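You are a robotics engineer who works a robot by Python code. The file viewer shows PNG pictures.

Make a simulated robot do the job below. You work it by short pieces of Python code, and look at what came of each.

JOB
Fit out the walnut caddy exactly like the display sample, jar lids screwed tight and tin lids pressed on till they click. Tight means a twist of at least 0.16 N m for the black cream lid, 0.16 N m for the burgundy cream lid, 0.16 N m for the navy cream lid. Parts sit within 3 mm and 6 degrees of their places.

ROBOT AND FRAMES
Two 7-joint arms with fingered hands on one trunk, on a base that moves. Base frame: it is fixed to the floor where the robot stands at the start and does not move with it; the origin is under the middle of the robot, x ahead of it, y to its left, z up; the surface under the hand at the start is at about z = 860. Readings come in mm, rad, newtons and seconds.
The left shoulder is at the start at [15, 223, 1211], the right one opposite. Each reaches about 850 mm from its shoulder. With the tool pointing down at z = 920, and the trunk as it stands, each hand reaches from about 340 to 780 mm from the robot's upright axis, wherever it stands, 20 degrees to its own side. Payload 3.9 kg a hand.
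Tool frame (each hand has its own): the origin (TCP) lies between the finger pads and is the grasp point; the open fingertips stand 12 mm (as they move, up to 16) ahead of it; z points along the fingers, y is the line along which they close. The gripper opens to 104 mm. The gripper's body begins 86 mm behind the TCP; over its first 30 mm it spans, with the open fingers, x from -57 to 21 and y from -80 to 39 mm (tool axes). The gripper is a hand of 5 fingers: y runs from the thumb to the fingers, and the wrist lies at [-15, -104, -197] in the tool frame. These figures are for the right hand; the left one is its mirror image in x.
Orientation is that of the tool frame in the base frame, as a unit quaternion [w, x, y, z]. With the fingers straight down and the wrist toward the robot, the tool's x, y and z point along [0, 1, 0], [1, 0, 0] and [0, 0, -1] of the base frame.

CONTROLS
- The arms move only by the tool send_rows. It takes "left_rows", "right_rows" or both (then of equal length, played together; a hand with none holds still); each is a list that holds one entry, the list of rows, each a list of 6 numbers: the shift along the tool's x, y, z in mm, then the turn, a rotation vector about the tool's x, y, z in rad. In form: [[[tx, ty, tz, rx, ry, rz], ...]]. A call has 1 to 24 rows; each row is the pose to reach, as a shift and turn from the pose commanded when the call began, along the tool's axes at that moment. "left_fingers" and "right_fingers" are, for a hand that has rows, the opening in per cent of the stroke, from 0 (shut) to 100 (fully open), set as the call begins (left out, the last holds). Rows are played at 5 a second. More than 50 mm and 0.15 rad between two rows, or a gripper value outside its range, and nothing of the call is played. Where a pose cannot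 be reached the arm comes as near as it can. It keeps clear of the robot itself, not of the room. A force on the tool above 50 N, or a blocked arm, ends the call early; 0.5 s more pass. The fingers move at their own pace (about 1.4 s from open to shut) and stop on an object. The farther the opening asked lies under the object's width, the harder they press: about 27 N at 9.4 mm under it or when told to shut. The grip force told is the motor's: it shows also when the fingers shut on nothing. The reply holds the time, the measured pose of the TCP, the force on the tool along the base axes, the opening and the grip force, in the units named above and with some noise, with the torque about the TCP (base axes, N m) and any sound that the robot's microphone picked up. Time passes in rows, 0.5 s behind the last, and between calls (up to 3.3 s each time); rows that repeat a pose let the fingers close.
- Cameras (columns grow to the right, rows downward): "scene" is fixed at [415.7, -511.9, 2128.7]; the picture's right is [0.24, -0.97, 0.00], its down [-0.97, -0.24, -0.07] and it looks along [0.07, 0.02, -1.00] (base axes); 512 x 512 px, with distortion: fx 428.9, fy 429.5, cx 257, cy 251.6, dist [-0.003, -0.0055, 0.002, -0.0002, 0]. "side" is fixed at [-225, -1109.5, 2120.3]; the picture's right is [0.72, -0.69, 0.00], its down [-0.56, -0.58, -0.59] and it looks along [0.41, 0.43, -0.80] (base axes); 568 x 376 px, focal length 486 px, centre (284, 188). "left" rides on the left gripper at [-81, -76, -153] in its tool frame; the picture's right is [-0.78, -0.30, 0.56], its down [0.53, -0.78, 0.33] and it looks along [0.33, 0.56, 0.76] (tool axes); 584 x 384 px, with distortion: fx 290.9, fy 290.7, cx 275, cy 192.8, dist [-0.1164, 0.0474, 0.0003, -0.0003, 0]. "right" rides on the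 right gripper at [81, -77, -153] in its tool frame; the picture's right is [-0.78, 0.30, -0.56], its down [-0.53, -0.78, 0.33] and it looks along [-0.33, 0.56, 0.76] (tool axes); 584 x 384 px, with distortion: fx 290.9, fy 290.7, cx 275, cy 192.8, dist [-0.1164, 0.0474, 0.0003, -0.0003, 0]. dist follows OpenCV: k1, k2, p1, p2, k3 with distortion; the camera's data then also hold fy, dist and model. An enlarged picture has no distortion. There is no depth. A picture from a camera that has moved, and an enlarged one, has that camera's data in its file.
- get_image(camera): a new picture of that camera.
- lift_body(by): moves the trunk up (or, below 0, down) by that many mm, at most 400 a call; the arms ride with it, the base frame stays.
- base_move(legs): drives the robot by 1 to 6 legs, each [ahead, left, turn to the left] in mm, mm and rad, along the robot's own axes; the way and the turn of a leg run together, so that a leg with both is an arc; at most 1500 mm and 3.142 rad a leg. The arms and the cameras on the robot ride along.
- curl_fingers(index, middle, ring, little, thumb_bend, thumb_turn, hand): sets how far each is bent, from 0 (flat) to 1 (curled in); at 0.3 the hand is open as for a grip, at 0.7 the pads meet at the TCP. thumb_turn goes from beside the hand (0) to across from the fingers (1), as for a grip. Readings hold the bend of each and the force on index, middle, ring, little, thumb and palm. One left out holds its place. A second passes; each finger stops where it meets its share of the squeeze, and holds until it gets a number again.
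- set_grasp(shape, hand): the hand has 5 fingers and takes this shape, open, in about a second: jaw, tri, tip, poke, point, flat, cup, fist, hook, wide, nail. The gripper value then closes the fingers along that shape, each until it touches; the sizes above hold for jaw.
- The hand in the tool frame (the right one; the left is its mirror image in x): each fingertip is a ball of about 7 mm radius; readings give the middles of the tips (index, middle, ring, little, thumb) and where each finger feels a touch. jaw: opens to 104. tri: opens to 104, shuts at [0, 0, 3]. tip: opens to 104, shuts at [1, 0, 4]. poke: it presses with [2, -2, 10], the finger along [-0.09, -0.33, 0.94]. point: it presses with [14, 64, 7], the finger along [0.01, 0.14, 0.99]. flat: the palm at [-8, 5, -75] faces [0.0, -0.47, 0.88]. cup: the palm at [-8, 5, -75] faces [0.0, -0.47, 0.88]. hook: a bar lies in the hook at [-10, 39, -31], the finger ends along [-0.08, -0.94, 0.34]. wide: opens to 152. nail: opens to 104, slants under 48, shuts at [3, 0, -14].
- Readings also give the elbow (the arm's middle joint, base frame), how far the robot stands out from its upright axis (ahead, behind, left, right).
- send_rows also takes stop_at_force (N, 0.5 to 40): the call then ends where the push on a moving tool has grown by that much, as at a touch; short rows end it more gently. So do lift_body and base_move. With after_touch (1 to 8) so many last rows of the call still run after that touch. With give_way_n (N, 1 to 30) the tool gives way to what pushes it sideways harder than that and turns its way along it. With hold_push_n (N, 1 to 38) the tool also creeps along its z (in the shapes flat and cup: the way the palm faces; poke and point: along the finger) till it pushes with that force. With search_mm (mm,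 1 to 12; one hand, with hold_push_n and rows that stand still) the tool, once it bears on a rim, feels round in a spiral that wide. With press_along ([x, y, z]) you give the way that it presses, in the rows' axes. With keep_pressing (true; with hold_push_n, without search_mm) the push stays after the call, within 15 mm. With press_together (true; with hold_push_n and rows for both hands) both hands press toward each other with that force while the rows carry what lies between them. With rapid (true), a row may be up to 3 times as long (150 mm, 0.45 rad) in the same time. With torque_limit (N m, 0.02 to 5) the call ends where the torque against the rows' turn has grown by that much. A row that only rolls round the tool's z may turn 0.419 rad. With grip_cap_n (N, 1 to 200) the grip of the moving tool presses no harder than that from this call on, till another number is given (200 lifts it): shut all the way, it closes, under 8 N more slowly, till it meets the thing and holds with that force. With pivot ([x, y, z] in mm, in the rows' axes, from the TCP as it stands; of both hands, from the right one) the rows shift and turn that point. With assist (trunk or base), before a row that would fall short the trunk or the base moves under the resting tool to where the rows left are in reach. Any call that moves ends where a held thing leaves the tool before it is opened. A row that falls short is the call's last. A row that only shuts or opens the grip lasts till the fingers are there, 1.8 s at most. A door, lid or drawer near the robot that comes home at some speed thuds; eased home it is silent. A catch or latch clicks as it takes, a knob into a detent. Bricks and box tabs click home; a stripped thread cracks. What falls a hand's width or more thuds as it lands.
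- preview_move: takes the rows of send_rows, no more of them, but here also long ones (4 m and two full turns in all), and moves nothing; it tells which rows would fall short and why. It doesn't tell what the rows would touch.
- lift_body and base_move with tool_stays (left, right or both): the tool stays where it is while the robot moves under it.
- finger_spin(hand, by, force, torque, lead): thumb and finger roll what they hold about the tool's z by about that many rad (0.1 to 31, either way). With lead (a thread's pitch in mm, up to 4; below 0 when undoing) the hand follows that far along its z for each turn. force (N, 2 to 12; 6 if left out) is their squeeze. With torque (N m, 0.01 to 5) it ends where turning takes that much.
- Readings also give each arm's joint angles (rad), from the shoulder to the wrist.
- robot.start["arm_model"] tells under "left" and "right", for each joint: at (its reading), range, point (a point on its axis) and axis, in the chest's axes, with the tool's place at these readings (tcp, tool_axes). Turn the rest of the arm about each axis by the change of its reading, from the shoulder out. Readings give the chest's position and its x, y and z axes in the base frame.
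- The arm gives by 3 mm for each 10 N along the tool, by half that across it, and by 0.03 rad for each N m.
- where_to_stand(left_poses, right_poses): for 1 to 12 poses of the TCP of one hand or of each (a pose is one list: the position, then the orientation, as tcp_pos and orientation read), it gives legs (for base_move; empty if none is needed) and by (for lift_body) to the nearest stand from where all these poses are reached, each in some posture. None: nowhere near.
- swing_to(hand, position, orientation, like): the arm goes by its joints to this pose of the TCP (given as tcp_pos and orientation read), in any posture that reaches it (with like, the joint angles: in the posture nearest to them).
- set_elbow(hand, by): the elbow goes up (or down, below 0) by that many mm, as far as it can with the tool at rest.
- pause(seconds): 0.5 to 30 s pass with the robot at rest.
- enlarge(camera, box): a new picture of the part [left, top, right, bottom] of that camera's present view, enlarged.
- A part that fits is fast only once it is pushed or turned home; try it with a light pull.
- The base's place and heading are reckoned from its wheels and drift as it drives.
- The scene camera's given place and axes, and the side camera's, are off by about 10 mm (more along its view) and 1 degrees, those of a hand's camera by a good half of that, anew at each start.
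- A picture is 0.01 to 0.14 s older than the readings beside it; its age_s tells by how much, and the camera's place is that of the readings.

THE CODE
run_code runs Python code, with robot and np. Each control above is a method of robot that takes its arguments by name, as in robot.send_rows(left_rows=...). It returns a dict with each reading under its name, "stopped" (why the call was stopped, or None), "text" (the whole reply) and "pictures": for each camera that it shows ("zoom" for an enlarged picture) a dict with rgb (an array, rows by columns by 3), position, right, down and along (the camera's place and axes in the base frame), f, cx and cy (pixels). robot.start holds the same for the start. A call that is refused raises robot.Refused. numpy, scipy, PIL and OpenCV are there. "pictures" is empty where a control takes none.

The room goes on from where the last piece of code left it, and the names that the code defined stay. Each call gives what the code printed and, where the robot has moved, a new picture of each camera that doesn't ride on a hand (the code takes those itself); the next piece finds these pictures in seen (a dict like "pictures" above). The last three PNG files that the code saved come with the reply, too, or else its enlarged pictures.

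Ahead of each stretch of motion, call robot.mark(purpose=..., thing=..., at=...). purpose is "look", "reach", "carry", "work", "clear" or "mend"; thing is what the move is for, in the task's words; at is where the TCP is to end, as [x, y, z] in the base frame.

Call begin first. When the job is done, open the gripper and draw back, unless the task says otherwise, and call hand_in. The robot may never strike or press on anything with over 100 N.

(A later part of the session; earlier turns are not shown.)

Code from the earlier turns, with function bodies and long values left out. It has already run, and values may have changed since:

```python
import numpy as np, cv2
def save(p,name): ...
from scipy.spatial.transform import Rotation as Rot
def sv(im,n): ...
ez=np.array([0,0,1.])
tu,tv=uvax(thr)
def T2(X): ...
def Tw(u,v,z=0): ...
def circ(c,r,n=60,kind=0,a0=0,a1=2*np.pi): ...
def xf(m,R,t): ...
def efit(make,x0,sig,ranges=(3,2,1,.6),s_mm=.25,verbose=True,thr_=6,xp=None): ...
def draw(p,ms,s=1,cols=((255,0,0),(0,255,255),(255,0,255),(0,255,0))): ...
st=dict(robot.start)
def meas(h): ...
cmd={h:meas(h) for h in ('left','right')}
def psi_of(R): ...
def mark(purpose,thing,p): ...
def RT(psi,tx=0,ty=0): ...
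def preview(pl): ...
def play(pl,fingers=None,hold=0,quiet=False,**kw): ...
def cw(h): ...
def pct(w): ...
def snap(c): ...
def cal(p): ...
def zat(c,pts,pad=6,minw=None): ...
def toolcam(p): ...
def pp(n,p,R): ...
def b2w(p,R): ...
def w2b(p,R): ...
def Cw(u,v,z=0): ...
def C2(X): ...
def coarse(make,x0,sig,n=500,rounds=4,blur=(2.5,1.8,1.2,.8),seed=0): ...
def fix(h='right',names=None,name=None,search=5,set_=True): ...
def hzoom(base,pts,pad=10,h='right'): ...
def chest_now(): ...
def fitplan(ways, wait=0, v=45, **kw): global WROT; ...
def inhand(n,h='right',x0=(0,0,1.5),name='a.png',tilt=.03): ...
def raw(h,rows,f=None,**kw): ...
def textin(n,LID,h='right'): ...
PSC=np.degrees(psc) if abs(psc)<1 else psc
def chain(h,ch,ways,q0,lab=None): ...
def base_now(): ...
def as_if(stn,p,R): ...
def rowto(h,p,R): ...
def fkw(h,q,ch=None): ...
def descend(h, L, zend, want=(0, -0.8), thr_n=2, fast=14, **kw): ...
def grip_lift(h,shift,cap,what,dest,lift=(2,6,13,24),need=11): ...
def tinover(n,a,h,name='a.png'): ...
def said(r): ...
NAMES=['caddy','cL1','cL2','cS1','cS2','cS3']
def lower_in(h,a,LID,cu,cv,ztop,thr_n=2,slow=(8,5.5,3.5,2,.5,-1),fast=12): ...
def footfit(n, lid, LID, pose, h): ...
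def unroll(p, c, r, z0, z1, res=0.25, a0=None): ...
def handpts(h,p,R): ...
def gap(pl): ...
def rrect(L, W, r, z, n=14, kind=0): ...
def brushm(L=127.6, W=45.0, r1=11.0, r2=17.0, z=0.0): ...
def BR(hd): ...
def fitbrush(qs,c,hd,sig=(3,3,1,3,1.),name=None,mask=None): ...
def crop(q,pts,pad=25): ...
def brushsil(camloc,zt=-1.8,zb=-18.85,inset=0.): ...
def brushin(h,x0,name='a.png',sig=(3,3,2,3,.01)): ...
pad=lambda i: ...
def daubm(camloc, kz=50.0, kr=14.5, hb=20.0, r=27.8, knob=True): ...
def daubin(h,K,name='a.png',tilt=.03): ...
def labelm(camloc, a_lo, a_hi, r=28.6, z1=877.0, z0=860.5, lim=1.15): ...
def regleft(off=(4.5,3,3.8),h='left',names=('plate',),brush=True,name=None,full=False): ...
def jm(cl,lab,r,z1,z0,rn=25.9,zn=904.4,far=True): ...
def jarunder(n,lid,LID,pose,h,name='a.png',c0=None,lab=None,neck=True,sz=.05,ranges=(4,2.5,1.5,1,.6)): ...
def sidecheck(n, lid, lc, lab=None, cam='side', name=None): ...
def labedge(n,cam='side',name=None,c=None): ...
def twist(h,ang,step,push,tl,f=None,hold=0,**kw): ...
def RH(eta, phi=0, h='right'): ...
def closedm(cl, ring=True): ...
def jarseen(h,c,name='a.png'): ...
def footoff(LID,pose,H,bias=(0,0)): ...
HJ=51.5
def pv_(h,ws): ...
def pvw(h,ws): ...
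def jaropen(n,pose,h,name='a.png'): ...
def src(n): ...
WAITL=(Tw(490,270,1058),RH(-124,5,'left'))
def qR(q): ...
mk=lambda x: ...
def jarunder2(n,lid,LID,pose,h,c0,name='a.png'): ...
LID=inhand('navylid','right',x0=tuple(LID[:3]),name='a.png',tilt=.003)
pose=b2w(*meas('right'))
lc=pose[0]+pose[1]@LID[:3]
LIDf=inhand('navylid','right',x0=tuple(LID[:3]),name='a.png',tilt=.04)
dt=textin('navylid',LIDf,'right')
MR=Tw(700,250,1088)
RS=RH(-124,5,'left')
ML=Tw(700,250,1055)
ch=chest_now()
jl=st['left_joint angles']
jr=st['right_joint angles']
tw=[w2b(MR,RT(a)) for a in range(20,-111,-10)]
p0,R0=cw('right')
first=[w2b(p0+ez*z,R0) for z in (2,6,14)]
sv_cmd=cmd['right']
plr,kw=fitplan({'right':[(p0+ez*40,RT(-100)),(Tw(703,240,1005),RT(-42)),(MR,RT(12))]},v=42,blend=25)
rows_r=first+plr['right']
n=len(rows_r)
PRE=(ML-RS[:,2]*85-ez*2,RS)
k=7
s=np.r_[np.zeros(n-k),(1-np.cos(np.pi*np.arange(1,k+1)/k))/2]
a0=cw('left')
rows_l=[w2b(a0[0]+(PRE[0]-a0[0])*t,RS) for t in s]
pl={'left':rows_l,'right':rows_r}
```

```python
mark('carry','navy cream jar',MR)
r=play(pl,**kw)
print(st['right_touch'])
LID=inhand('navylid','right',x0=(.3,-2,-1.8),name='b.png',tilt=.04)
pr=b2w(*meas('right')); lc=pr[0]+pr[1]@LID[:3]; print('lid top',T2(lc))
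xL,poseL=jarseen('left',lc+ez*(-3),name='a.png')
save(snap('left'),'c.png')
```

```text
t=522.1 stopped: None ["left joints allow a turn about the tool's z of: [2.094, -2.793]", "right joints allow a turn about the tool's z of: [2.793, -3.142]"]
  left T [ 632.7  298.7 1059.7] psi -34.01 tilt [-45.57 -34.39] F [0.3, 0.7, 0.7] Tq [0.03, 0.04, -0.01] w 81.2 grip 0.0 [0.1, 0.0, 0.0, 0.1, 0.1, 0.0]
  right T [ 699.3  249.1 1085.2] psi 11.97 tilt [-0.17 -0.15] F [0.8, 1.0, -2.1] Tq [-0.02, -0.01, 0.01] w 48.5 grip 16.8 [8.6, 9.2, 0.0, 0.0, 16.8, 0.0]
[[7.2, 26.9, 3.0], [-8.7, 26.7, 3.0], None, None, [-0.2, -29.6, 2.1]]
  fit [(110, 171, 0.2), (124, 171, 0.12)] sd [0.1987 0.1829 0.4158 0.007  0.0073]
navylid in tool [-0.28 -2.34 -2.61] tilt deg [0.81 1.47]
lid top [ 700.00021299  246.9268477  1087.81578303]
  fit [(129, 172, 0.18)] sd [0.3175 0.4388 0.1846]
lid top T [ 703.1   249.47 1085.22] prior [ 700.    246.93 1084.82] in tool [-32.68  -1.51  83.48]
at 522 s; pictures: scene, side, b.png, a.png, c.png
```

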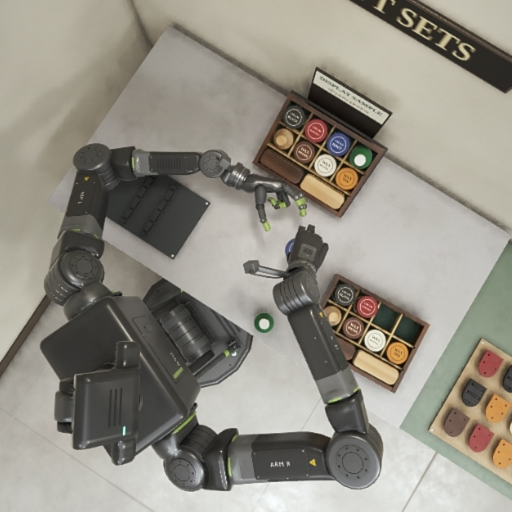

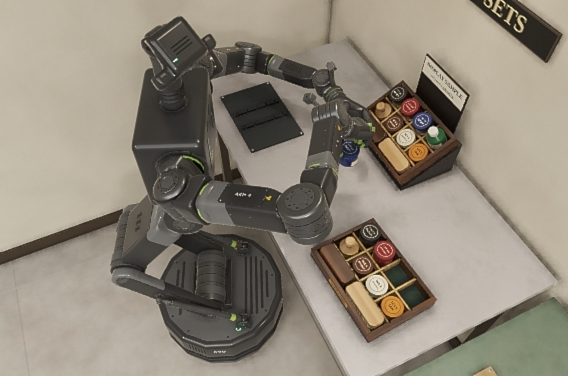

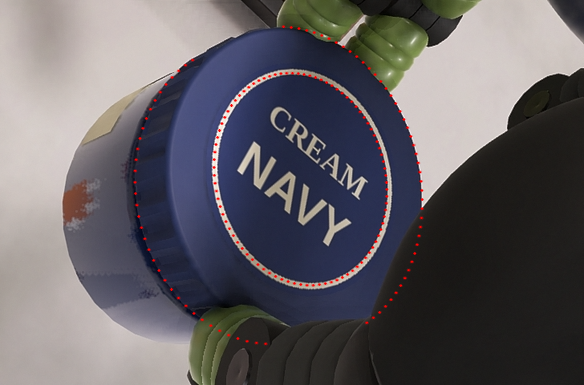

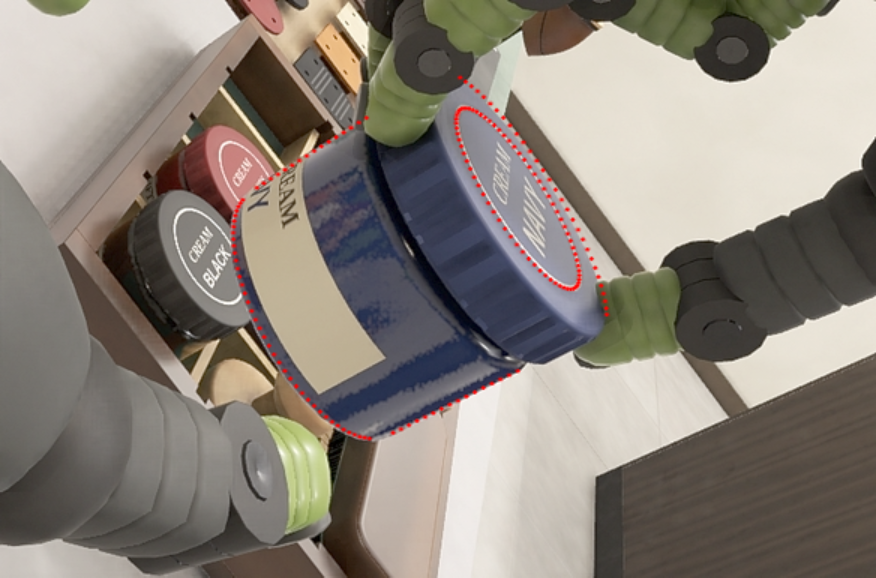

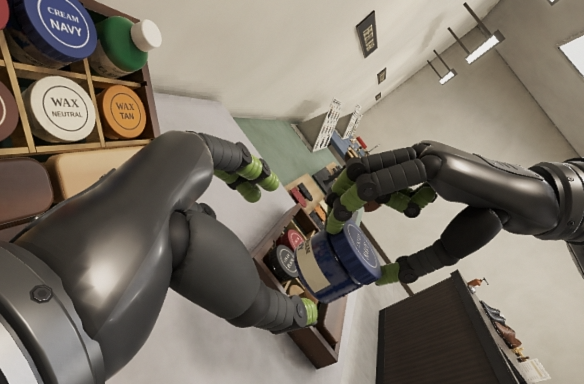

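```python
gp=xL-ez*35.3; t=poseL[1].T@(gp-poseL[0]); print('grip point in tool',t.round(2))
sh=poseL[1]@(t-np.array([0,1.2,2.5])); p0,R0=cw('left')
mark('reach','navy cream jar',p0+sh)
lat=sh-R0[:,2]*(sh@R0[:,2]); ax=sh-lat
r=play({'left':[w2b(p0+lat*min(1,2.2*s)+ax*s,R0) for s in (.15,.42,.68,.86,.96,1)]},{'left':pct(74)},stop_at_force=4)
xL,poseL=jarseen('left',xL,name='a.png')
gp=xL-ez*35.3; t=poseL[1].T@(gp-poseL[0]); print('grip point in tool',t.round(2))
save(snap('right'),'b.png')
```

```text
grip point in tool [ 2.49 -1.4  86.46]
t=526.1 stopped: None ["left joints allow a turn about the tool's z of: [2.967, -3.142]"]
  left T [ 700.2  247.5 1052.3] psi -34.01 tilt [-45.57 -34.39] F [-1.2, 0.1, 0.5] Tq [-0.03, -0.01, -0.01] w 74.6 grip 0.0 [0.0, 0.0, 0.0, 0.1, 0.0, 0.0]
  fit [(125, 172, 0.16)] sd [0.2051 0.4386 0.1865]
lid top T [ 705.49  249.03 1086.44] prior [ 703.1   249.47 1085.22] in tool [-34.32   4.12   0.59]
grip point in tool [0.85 4.22 3.57]
at 526 s; pictures: scene, side, a.png, b.png
```

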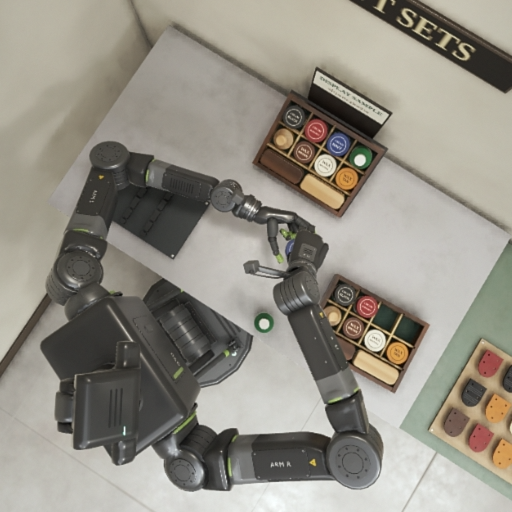

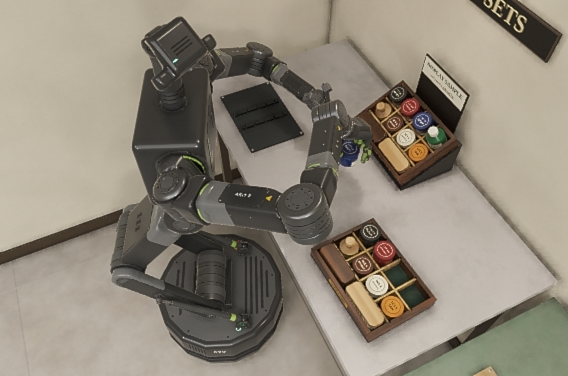

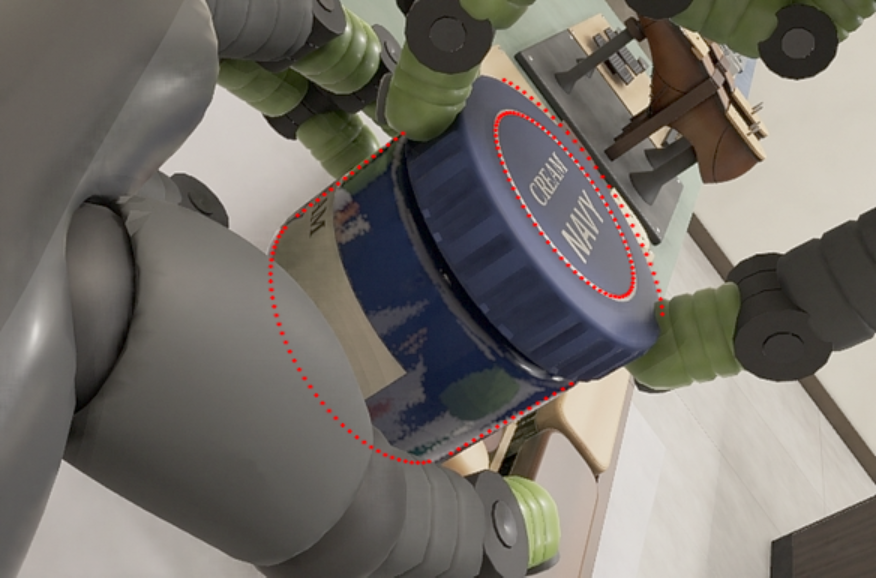

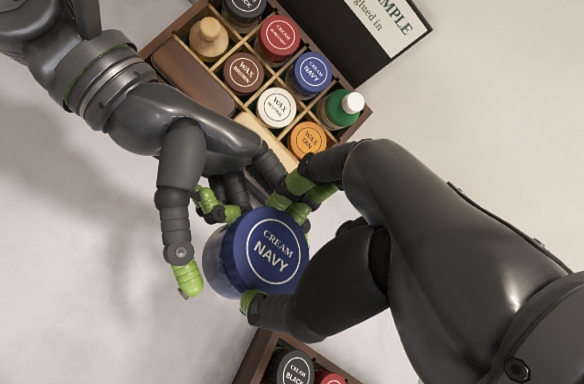

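```python
p0,R0=cw('left'); g=p0+R0@np.array([.8,2.8,.9]); st['left_touch']=None
r=play({'left':[w2b(g,R0)]*6},{'left':0},grip_cap_n=21)
for h in ('left','right'): print(h,st[h+'_touch'],st[h+'_finger forces'],st[h+'_force'],st[h+'_ft_torque'])
save(snap('left'),'a.png'); save(snap('right'),'b.png')
```

```text
t=527.8 stopped: None ["left joints allow a turn about the tool's z of: [2.967, -3.142]"]
  left T [ 701.4  249.3 1050.6] psi -34.01 tilt [-45.57 -34.39] F [0.7, -0.5, -0.2] Tq [0.01, -0.02, 0.01] w 48.6 grip 21.1 [10.3, 10.0, 0.0, 0.1, 19.6, 0.0]
left [[-8.9, 24.9, 3.3], [8.5, 24.4, 3.4], None, None, [-0.1, -31.9, 1.7]] [10.3, 10.0, 0.0, 0.1, 19.6, 0.0] [0.7, -0.5, -0.2] [0.01, -0.02, 0.01]
right [[6.6, 26.7, 3.0], [-7.5, 27.1, 3.3], None, None, [-0.3, -31.2, 1.5]] [8.5, 9.0, 0.0, 0.0, 16.9, 0.0] [0.1, 0.2, -1.2] [0.0, -0.01, -0.01]
at 528 s; pictures: scene, side, a.png, b.png
```

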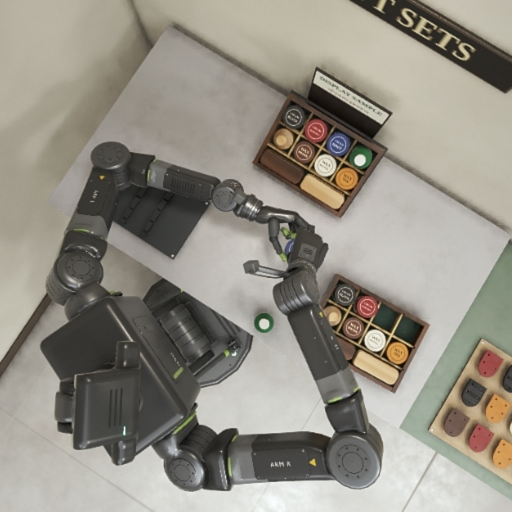

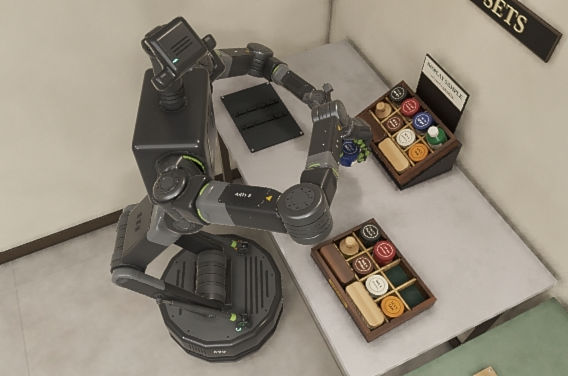

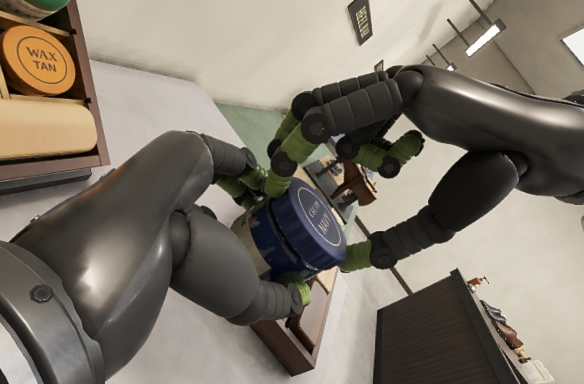

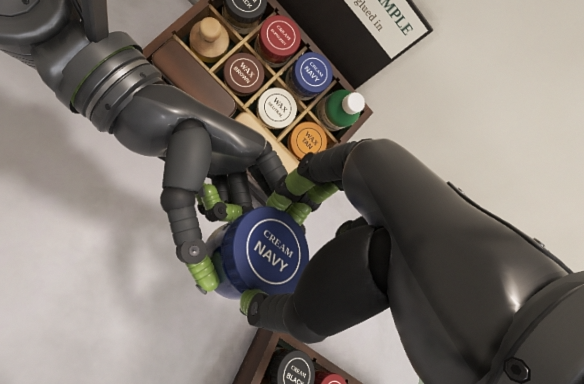

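```python
angs=np.cumsum([.12]*8+[.065]*16)
rows=[[0,0,float(4*a_/(2*np.pi)),0,0,float(a_)] for a_ in angs]
pv=robot.preview_move(right_rows=[rows]); print(pv['text'].split('\n')[0])
mark('work','navy cream lid',cw('right')[0]-ez)
if 'every row' in pv['text']:
    r=raw('right',rows,None,torque_limit=.25,pivot=[0,-1.,0])
for h in ('left','right'): pp(h,*b2w(*meas(h))); print(h,st[h+'_touch'],st[h+'_finger forces'],st[h+'_force'],st[h+'_ft_torque'])
save(snap('left'),'a.png'); save(snap('right'),'b.png')
```

```text
every row is in reach
t=533.1 stopped: stopped in row 20 (right hand): the torque grew by the amount asked; the commanded pose is now the measured one ["right joints allow a turn about the tool's z of: [1.222, -4.887]", 'stopped in row 20 (right hand): the torque grew by the amount asked; the commanded pose is now the measured one']
  right T [ 701.4  248.6 1084. ] psi -82.31 tilt [-0.1   0.13] F [0.0, 1.6, -1.7] Tq [0.05, -0.01, 0.23] w 47.5 grip 16.8 [8.3, 8.7, 0.0, 0.0, 17.1, 0.0]
stopped in row 20 (right hand): the torque grew by the amount asked; the commanded pose is now the measured one
left T [ 703.8   249.76 1050.6 ] psi -34.68 tilt(u,v) [ 46.95 -32.49]
left [[-8.6, 25.1, 3.5], [8.8, 25.1, 3.1], None, None, [0.0, -31.9, 2.0]] [11.3, 10.8, 0.0, 0.0, 20.2, 0.0] [-1.2, -2.4, -0.2] [-0.05, -0.02, -0.16]
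right T [ 701.44  248.63 1084.  ] psi -82.31 tilt(u,v) [-0.09 -0.14]
right [[7.3, 27.0, 3.3], [-7.9, 27.1, 2.9], None, None, [-0.4, -29.8, 2.8]] [8.3, 8.7, 0.0, 0.0, 17.1, 0.0] [0.0, 1.6, -1.7] [0.05, -0.01, 0.23]
at 533 s; pictures: scene, side, a.png, b.png
```

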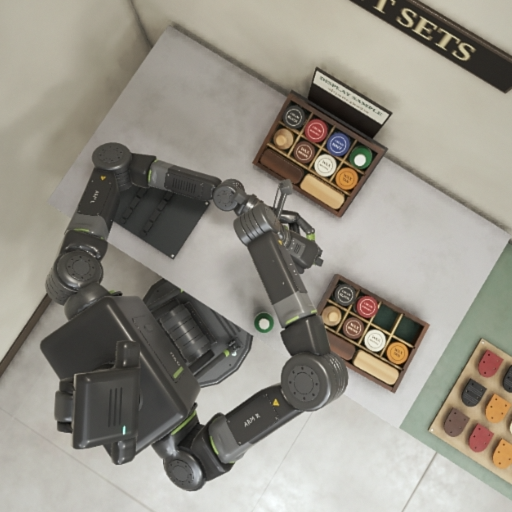

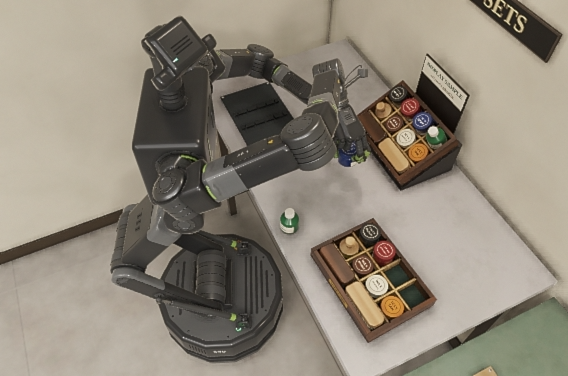

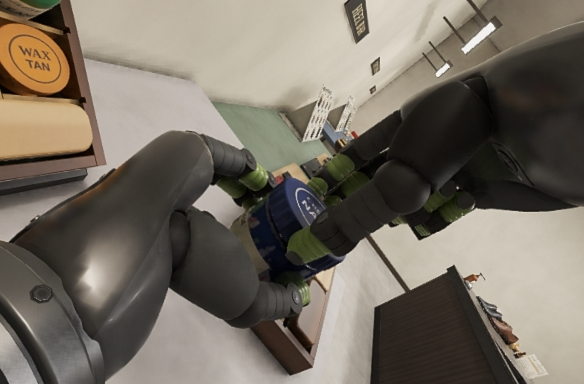

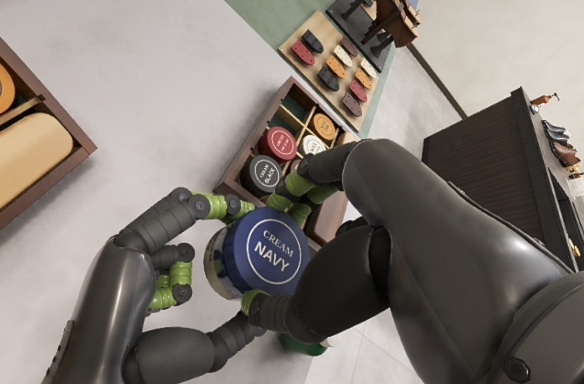

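```python
rows=[[0,0,0,0,0,a_] for a_ in (.015,.03,.042,.042,.042)]
r=raw('right',rows,None,torque_limit=.1,pivot=[0,-1.,0])
for h in ('left','right'): pp(h,*b2w(*meas(h))); print(h,st[h+'_touch'],st[h+'_finger forces'],st[h+'_force'],st[h+'_ft_torque'])
save(snap('left'),'a.png'); save(snap('right'),'b.png')
```

```text
t=535.0 stopped: None ["right joints allow a turn about the tool's z of: [1.047, -4.887]"]
  right T [ 700.9  248.8 1083.8] psi -84.84 tilt [-0.35 -0.07] F [-0.1, 0.9, -1.1] Tq [0.07, 0.04, 0.32] w 47.5 grip 17.0 [8.3, 8.8, 0.0, 0.1, 17.0, 0.0]

left T [ 702.79  249.94 1050.8 ] psi -34.78 tilt(u,v) [ 46.89 -32.57]
left [[-9.5, 25.3, 2.9], [8.8, 25.7, 3.6], None, None, [-0.5, -31.7, 2.0]] [11.4, 11.2, 0.1, 0.0, 20.0, 0.0] [0.2, -1.4, 0.4] [-0.05, -0.03, -0.27]
right T [ 700.87  248.75 1083.8 ] psi -84.84 tilt(u,v) [ 0.18 -0.31]
right [[7.4, 26.3, 3.4], [-7.8, 27.9, 3.2], None, None, [-0.2, -29.6, 1.5]] [8.3, 8.8, 0.0, 0.1, 17.0, 0.0] [-0.1, 0.9, -1.1] [0.07, 0.04, 0.32]
at 535 s; pictures: scene, side, a.png, b.png
```

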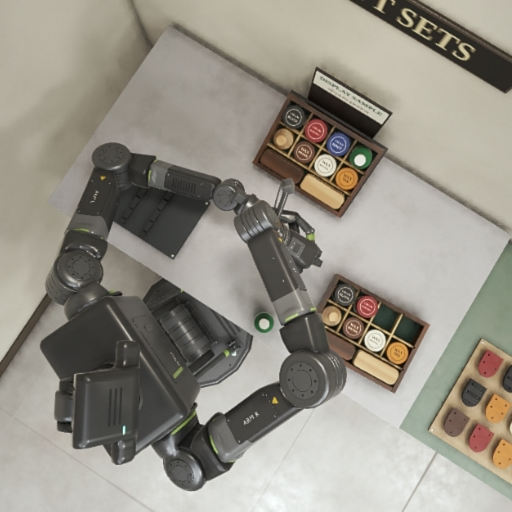

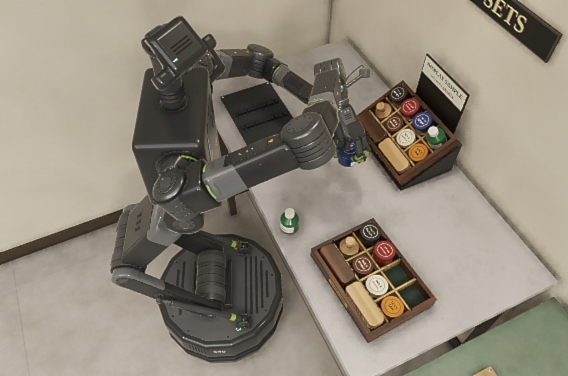

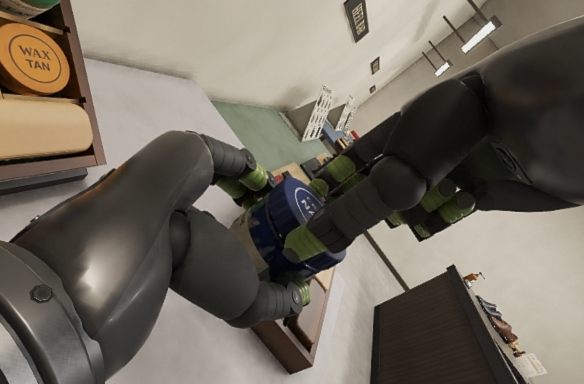

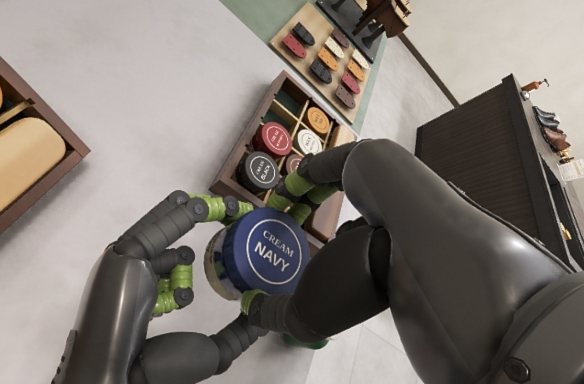

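```python
p0,R0=cw('left'); fdir=np.r_[R0[:2,2],0]; fdir/=np.linalg.norm(fdir)
mark('clear','navy cream jar',WAITL[0])
pts=[p0,p0,p0-fdir*6-ez*1,p0-fdir*25-ez*3,p0-fdir*58-ez*3,p0-fdir*95-ez*2]
a_=pts[-1]; b_=Tw(480,255,1055)
pts+=[a_+(b_-a_)*s for s in (.27,.54,.78,.94,1)]
pl={'left':[w2b(p,R0) for p in pts]}; print(gap({'left':pl['left'],'right':[cmd['right']]*len(pts)}))
r=play(pl,{'left':pct(78)})
LID=inhand('navylid','right',x0=(.3,-2,-1.8),name='b.png',tilt=.04)
dt=textin('navylid',LID,'right'); print('dt',dt)
print(st['right_touch'],st['right_force'],st['right_ft_torque'])
```

```text
[ 17.  17.  22.  22.  28.  55.  78.  94. 117. 135. 142.]
t=538.9 stopped: None ["left joints allow a turn about the tool's z of: [2.269, -2.967]"]
  left T [ 481.8  255.4 1057.5] psi -34.42 tilt [-45.81 -34.06] F [-0.3, -0.1, 0.2] Tq [-0.01, 0.0, 0.06] w 76.4 grip 0.1 [0.0, 0.1, 0.0, 0.0, 0.1, 0.0]
  fit [(120, 171, 0.2), (126, 171, 0.16)] sd [0.2001 0.185  0.411  0.0071 0.0071]
navylid in tool [-1.38 -2.05 -3.  ] tilt deg [1.59 1.54]
text -92.0 score 0.9 psi -84.8
dt -7.156652885061149
[[7.2, 26.9, 2.6], [-7.8, 27.0, 2.4], None, None, [-1.3, -30.6, 2.0]] [0.8, -0.5, -1.0] [0.0, 0.0, 0.03]
at 539 s; pictures: scene, side, b.png
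```

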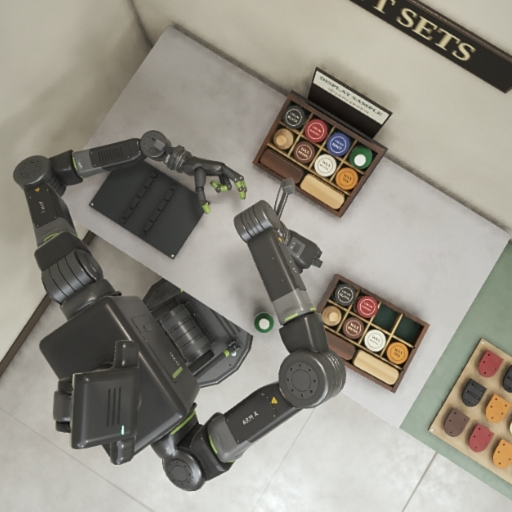

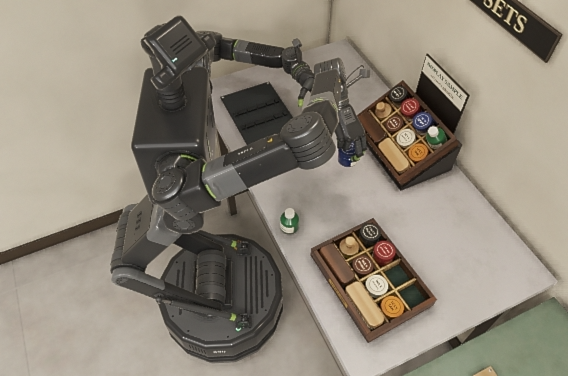

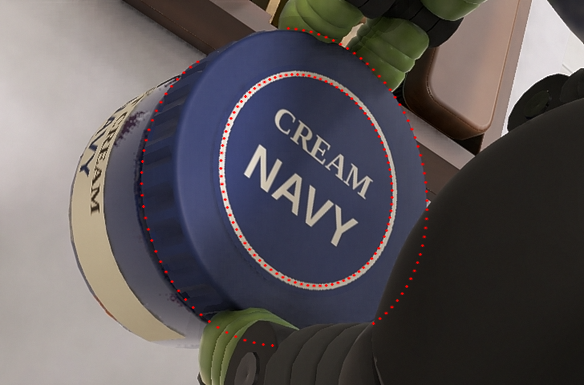

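```python
def jarin(h,x0,name='a.png'):
    q=toolcam(snap(h)); c=np.array(x0[:3]); z=hzoom(q,[c+np.array([a,b,zz]) for a in (-30,30) for b in (-30,30) for zz in (0,HJ)],4,h)
    Rf=np.diag([1.,-1,-1]); cl=Rf.T@(q['position']-c); a0=np.arctan2(cl[1],cl[0])
    m=np.vstack([circ([0,0,0],20.3,70,1),circ([0,0,-HJ+.6],28.7,40,0,a0-1.3,a0+1.3),circ([0,0,-HJ+3.5],29.,30,0,a0-1.1,a0+.6),circ([0,0,-HJ+19.9],29.,30,0,a0-1.1,a0+.6)])
    mk=lambda x:[(z,xf(m,Rot.from_rotvec([x[3],x[4],0]).as_matrix()@Rf,x[:3]))]
    x=coarse(mk,np.r_[c,x0[3:5]],[1,1,1,.02,.02]); x=efit(mk,x,(3,3,2.,.05,.05),ranges=(1.5,1,.7,.6))
    if name: sv(cv2.resize(draw(z,[mk(x)[0][1]],1),None,fx=1.6,fy=1.6),name)
    foot=x[:3]+Rot.from_rotvec([x[3],x[4],0]).as_matrix()@[0,0,HJ]
    print('top',x[:3].round(2),'tilt',np.degrees(x[3:]).round(2),'foot',foot.round(2)); return x,foot
JI,foot=jarin('right',np.r_[LID[:3],0,0])
print(NAMES)
```

```text
fit [(89, 170, 0.19)] sd [0.4609 0.416  0.7367 0.0101 0.0089]
top [-4.63  1.29 -6.26] tilt [-1.02 -0.26] foot [-4.85  2.21 45.23]
['caddy', 'cL1', 'cL2', 'cS1', 'cS2', 'cS3']
at 539 s; pictures: a.png
```

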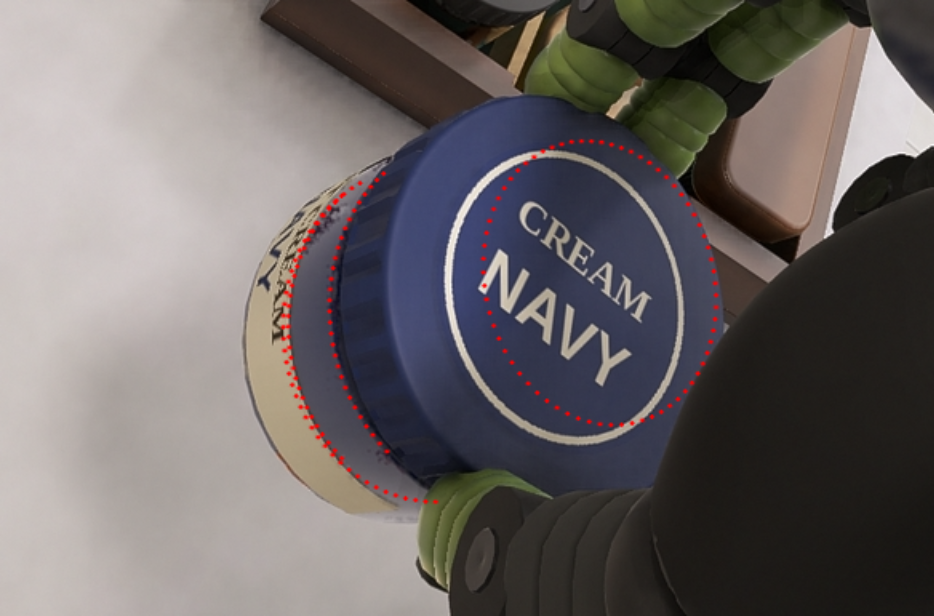

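```python
def jarin(h,x0,name='a.png'):
    q=toolcam(snap(h)); c=np.array(x0[:3]); z=hzoom(q,[c+np.array([a,b,zz]) for a in (-30,30) for b in (-30,30) for zz in (0,HJ)],4,h)
    Rf=np.diag([1.,-1,-1]); cl=Rf.T@(q['position']-c); a0=np.arctan2(cl[1],cl[0])
    m0=circ([0,0,0],20.3,70,1); m1=np.vstack([circ([0,0,-HJ+3.5],29.,30,0,a0-.6,a0+1.0),circ([0,0,-HJ+19.9],29.,30,0,a0-.6,a0+1.0)])
    P=lambda m,x:xf(m,Rot.from_rotvec([x[3],x[4],0]).as_matrix()@Rf,x[:3])
    x=efit(lambda x:[(z,P(m0,x))],np.r_[c,x0[3:5]],(3,3,1.,.01,.01),ranges=(2,1,.6),verbose=False)
    m=np.vstack([m0,m1]); x=efit(lambda x:[(z,P(m,x))],x,(3,3,2.,.05,.05),ranges=(2,1.5,1,.7,.6))
    if name: sv(cv2.resize(draw(z,[P(m,x)],1),None,fx=1.6,fy=1.6),name)
    foot=x[:3]+Rot.from_rotvec([x[3],x[4],0]).as_matrix()@[0,0,HJ]
    print('top',x[:3].round(2),'tilt',np.degrees(x[3:]).round(2),'foot',foot.round(2)); return x,foot
JI,foot=jarin('right',np.r_[LID[:3],0.02,0.02])
```

```text
fit [(130, 130, 0.04)] sd [0.1826 0.163  0.3508 0.005  0.0052]
top [-1.05 -2.47 -4.23] tilt [1.07 1.14] foot [-2.000e-02 -3.430e+00  4.725e+01]
at 539 s; pictures: a.png
```

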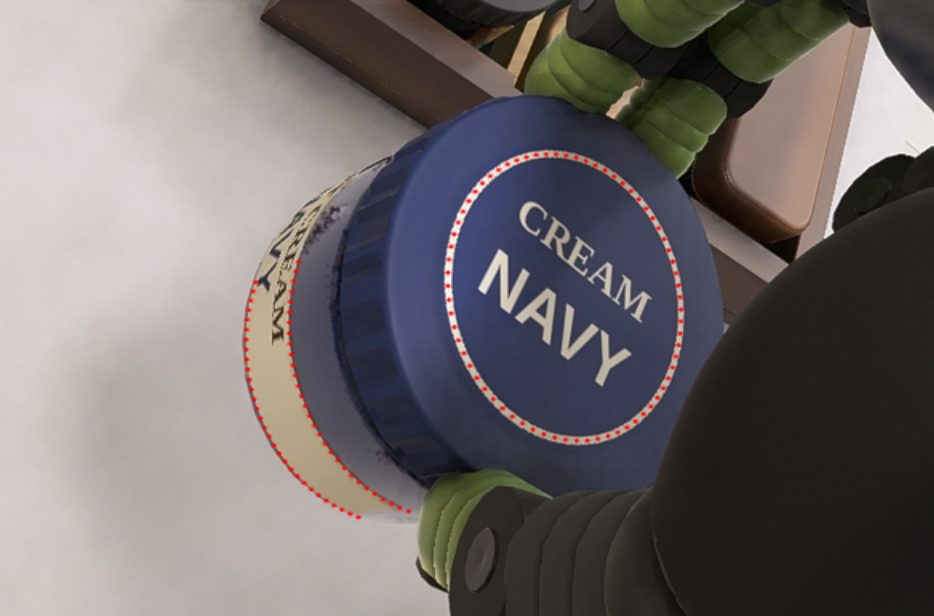

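```python
psi_p=PSC-dt; Rp=RT(psi_p); LIDc=np.r_[-.6,-2.9,-3.3,0,0]
tgt=Cw(34.7,64.5,64)-Rp@LIDc[:3]; offm=Tw(5,-1.5,0)-Tw(0,0,0)
mark('carry','navy cream jar',tgt-ez*44)
pl,kw=fitplan({'right':[(Tw(930,243,1040),RT(-12)),(tgt-offm+ez*38,RT(psi_p-2)),(tgt-offm,Rp)]},v=42,blend=30); print(len(pl['right']),kw)
for b_ in pl['right']: print(C2(b2w(*b_)[0]).round(0),round(psi_of(b2w(*b_)[1])))
pv=preview(pl)
if 'every row' in pv['text']:
    r=play(pl,**kw)
    a=fix('right',NAMES,'a.png',search=7,set_=False)
    JI,foot=jarin('right',JI,name='b.png')
    print('top',C2(a[0]+a[1]@JI[:3]).round(2),'foot',C2(a[0]+a[1]@foot).round(2))
```

```text
16 {}
[-283.   89.  182.] -83
[-268.   88.  179.] -78
[-245.   86.  175.] -71
[-222.   84.  170.] -63
[-199.   82.  166.] -56
[-175.   80.  161.] -48
[-152.   79.  157.] -41
[-129.   77.  152.] -34
[-105.   75.  148.] -26
[-82.  73. 143.] -19
[-57.  71. 136.] -11
[-25.  70. 123.] -4
[  7.  70. 108.] 4
[26. 69. 86.] 9
[29. 69. 68.] 10
[29. 69. 61.] 10
preview 16 rows: every row is in reach
right fingertips at the last pose, as now bent (base frame): [[460.0, -884.0, 963.0], [458.0, -901.0, 963.0], [420.0, -911.0, 1032.0], [417.0, -923.0, 1036.0], [395.0, -883.0, 963.0]]
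t=543.1 stopped: None ["right joints allow a turn about the tool's z of: [2.967, -1.396]"]
  right T [1018.7  243.9  961.1] psi 10.02 tilt [ 0.24 -0.1 ] F [0.1, 0.1, -0.8] Tq [-0.02, -0.02, 0.02] w 47.6 grip 17.2 [8.4, 8.9, 0.0, 0.1, 16.5, 0.0]
  fit [(883, 1214, 0.09)] sd [0.365  0.3301 0.1749 0.0013 0.0016 0.0006]
  cam shift T [ 6.71 -0.39  0.39] rot deg T [-0.1  -0.19 -0.45]
actual T [1025.42  242.25  962.84] psi 9.54 tilt(u,v) [0.36 0.14]
cmd    T [1019.96  246.26  961.41] psi 10.46 tilt(u,v) [0. 0.]
  fit [(130, 130, 0.03)] sd [0.1794 0.1625 0.348  0.0046 0.0052]
top [-0.33 -2.5  -4.16] tilt [0.74 1.52] foot [ 1.03 -3.17 47.32]
top [34.64 62.31 66.28] foot [33.69 61.6  14.79]
at 543 s; pictures: scene, side, a.png, b.png
```

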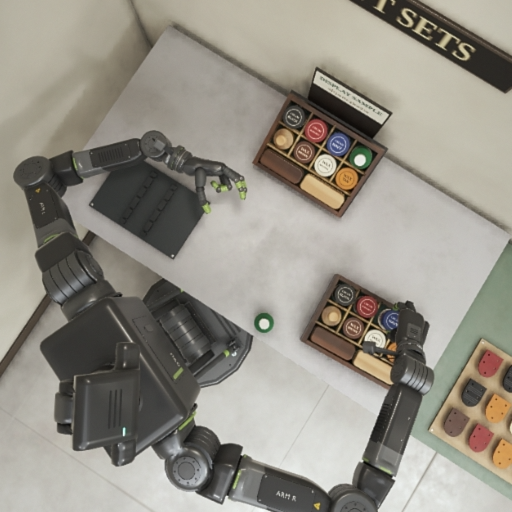

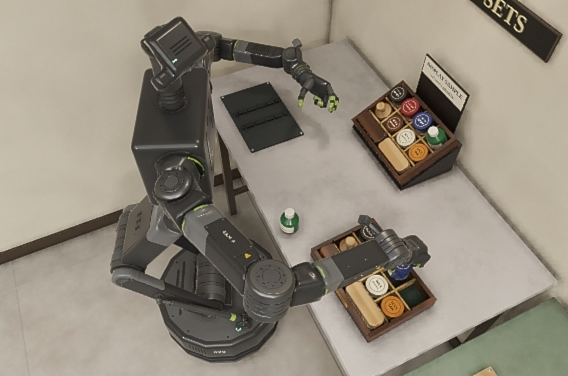

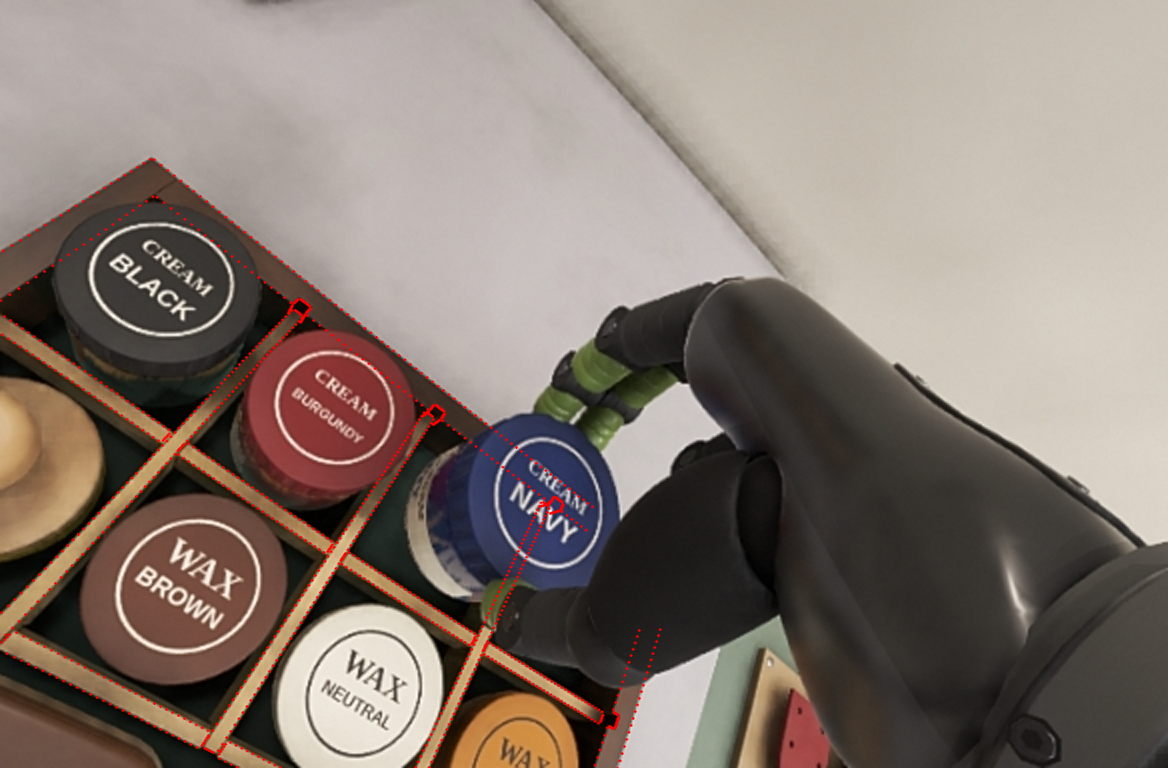

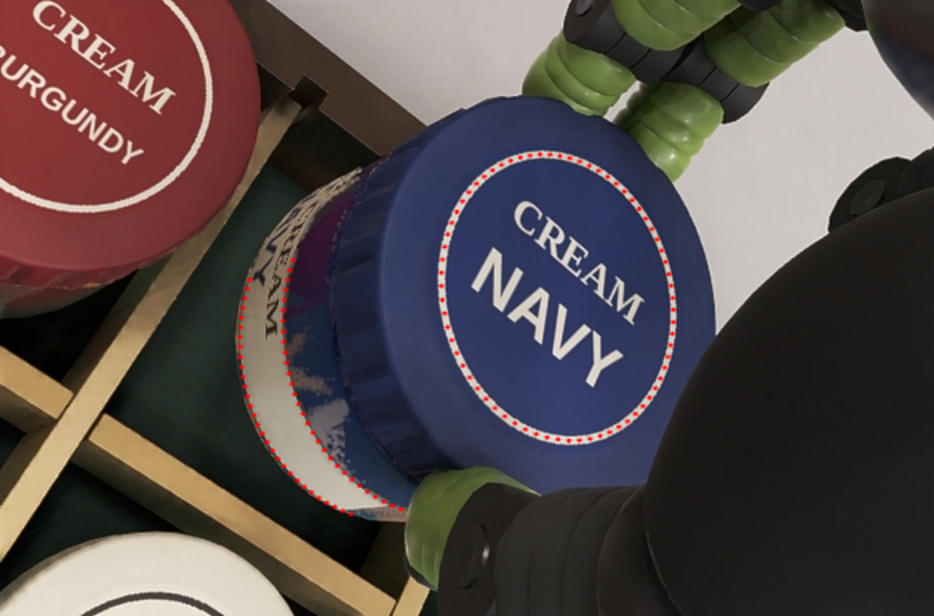

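```python
fw=a[0]+a[1]@(.75*foot+.25*JI[:3]); d=Cw(34.7,64.6,0)-fw; d[2]=0; D_=C2(a[0]+a[1]@foot)[2]+23
p0,R0=cw('right'); R1=RT(psi_of(R0)+.9)
r=play({'right':[w2b(p0+d*s-ez*D_*f_,R1) for s,f_ in ((.8,.1),(1,.3),(1,.55),(1,.8),(1,1))]},stop_at_force=3)
a=fix('right',NAMES,'a.png',search=7,set_=False)
L=inhand('navylid','right',x0=tuple(LID[:3]),name='b.png',tilt=.03)
def ringin(h,x0,r=20.3,name=None):
    q=toolcam(snap(h)); c=np.array(x0[:3]); z=hzoom(q,[c+np.array([a,b,0]) for a in (-24,24) for b in (-24,24)],4,h); Rf=np.diag([1.,-1,-1]); m0=circ([0,0,0],r,70,1)
    P=lambda x:xf(m0,Rot.from_rotvec([x[3],x[4],0]).as_matrix()@Rf,x[:3])
    x=efit(lambda x:[(z,P(x))],np.array(x0,float),(3,3,.5,.01,.01),ranges=(2,1,.6))
    if name: sv(draw(z,[P(x)],1),name)
    return x
J2=ringin('right',JI,name='b.png'); foot=J2[:3]+Rot.from_rotvec([JI[3],JI[4],0]).as_matrix()@[0,0,HJ]
print(J2.round(2),'top',C2(a[0]+a[1]@J2[:3]).round(2),'foot',C2(a[0]+a[1]@foot).round(2))
```

```text
t=545.1 stopped: None ["right joints allow a turn about the tool's z of: [0.0, -1.222]"]
  right T [1019.9  248.5  923.9] psi 11.07 tilt [ 0.06 -0.25] F [0.8, 1.0, -1.7] Tq [0.01, 0.01, -0.01] w 47.6 grip 16.8 [8.5, 9.0, 0.0, 0.0, 16.7, 0.0]
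  fit [(770, 1051, 0.08)] sd [0.2942 0.2646 0.1252 0.0012 0.0014 0.0005]
  cam shift T [ 6.79 -1.62  0.53] rot deg T [-0.06 -0.27 -0.47]
actual T [1026.23  245.9   923.86] psi 10.53 tilt(u,v) [0.38 0.06]
cmd    T [1020.57  249.12  923.62] psi 11.36 tilt(u,v) [0. 0.]
  fit [(101, 171, 0.11), (126, 171, 0.11)] sd [0.1988 0.1903 0.4057 0.0076 0.0074]
navylid in tool [-0.49 -2.21 -3.7 ] tilt deg [0.52 1.28]
  fit [(70, 70, 0.01)] sd [0.2229 0.2015 0.3922 0.0074 0.0072]
[-0.44 -2.44 -4.15  0.01  0.03] top [35.8  66.01 27.3 ] foot [ 34.87  65.21 -24.19]
at 545 s; pictures: scene, side, a.png, b.png
```

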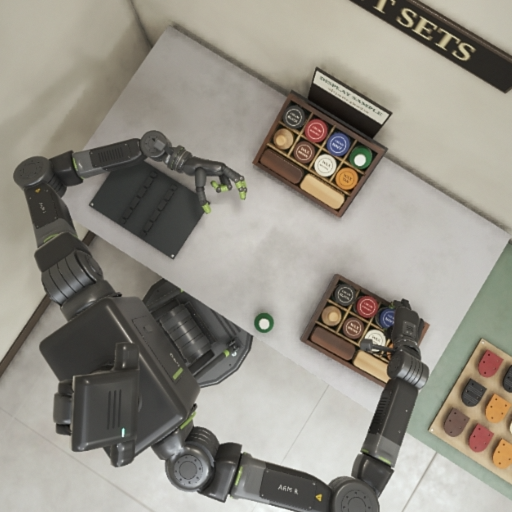

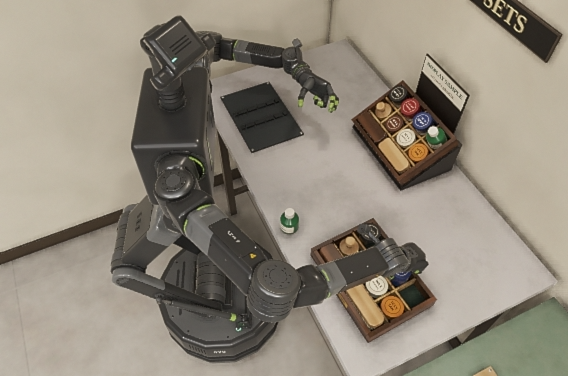

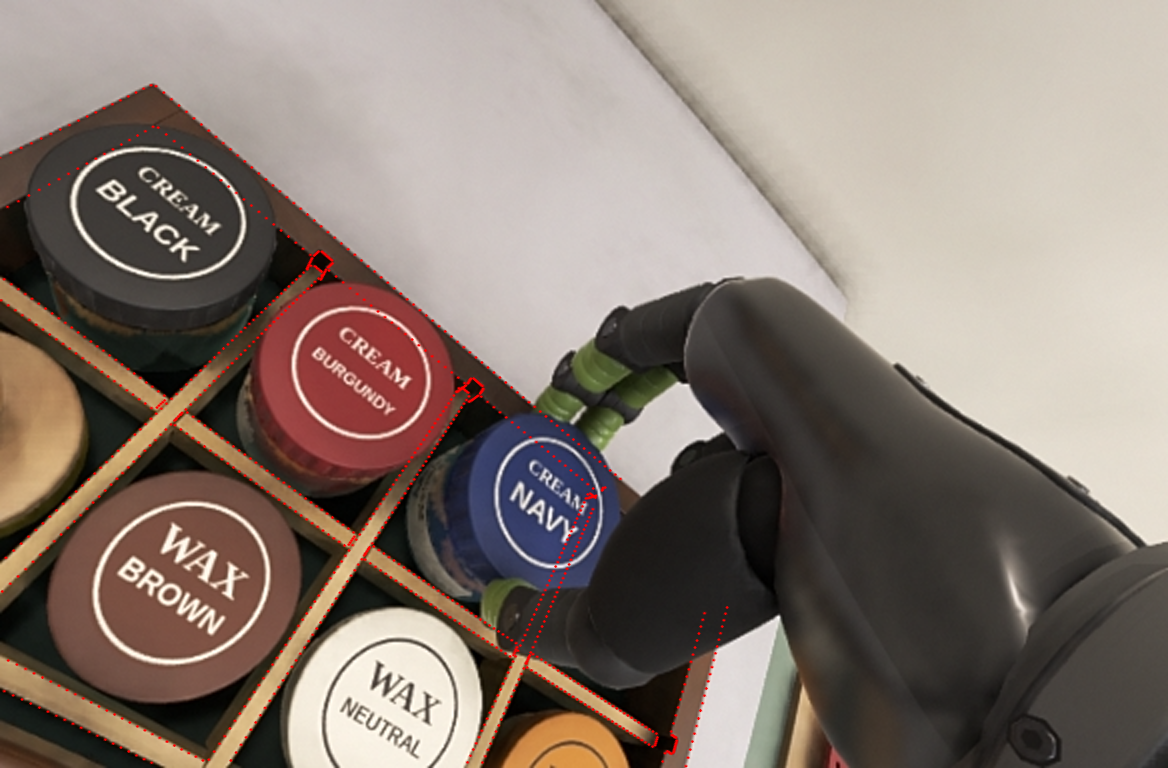

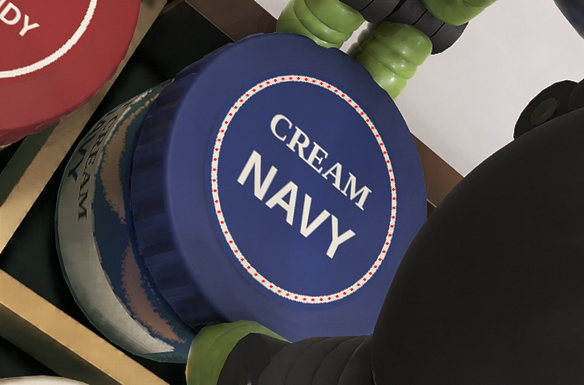

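```python
fw=a[0]+a[1]@(.75*foot+.25*J2[:3]); d=Cw(34.7,64.55,0)-fw; d[2]=0
p0,R0=cw('right')
r=play({'right':[w2b(p0+d-ez*z,R0) for z in (1.5,3.5,5.5,7,8.5,10,11)]},stop_at_force=2.5)
a=fix('right',NAMES,None,search=7,set_=False)
J2=ringin('right',J2,name='b.png'); foot=J2[:3]+Rot.from_rotvec([J2[3],J2[4],0]).as_matrix()@[0,0,HJ]
print(J2.round(2),'top',C2(a[0]+a[1]@J2[:3]).round(2),'foot',C2(a[0]+a[1]@foot).round(2)); print(st['right_touch'],st['right_force'])
# the bottle, in the fixed cameras
cb=Tw(737,47,0); zsd=cal(zat('side',[cb+ez*945,cb+ez*850],8)); zsc=cal(zat('scene',[cb+ez*945+tu*30,cb+ez*857-tu*30,cb+ez*900+tv*30,cb+ez*900-tv*30],8))
sv(np.hstack([cv2.resize(zsd['rgb'],(760,503)),cv2.resize(zsc['rgb'],(503,503))]),'a.png')
sv(cv2.resize(unroll(zsd,cb,28.,850,945),None,fx=1.5,fy=1.5),'c.png')
```

```text
t=547.0 stopped: stopped in row 7 (right hand): the force on the tool changed by as much as was asked; the commanded pose now lies on the row's line, as far along as the tool got ["right joints allow a turn about the tool's z of: [0.0, -1.222]", "stopped in row 7 (right hand): the force on the tool changed by as much as was asked; the commanded pose now lies on the row's line, as far along as the tool got"]
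  right T [1018.8  247.4  916.4] psi 11.07 tilt [ 0.15 -0.17] F [0.9, 0.9, 0.7] Tq [-0.01, -0.02, 0.01] w 47.6 grip 17.2 [8.5, 9.3, 0.0, 0.1, 16.6, 0.1]
  fit [(754, 1034, 0.08)] sd [0.2792 0.2509 0.1121 0.0012 0.0014 0.0005]
  cam shift T [ 6.42  0.33 -0.57] rot deg T [-0.09 -0.36 -0.46]
actual T [1025.73  245.35  916.87] psi 10.58 tilt(u,v) [0.43 0.15]
cmd    T [1018.83  247.36  916.4 ] psi 11.07 tilt(u,v) [0.11 0.2 ]
  fit [(70, 70, 0.03)] sd [0.224  0.2021 0.3921 0.0074 0.0074]
[-0.35 -2.46 -4.32  0.01  0.02] top [35.17 65.44 20.47] foot [ 34.56  64.98 -31.03]
[[7.5, 26.4, 2.5], [-8.5, 26.9, 3.4], None, None, [0.2, -29.6, 2.2]] [0.9, 0.9, 0.7]
at 547 s; pictures: scene, side, b.png, a.png, c.png
```

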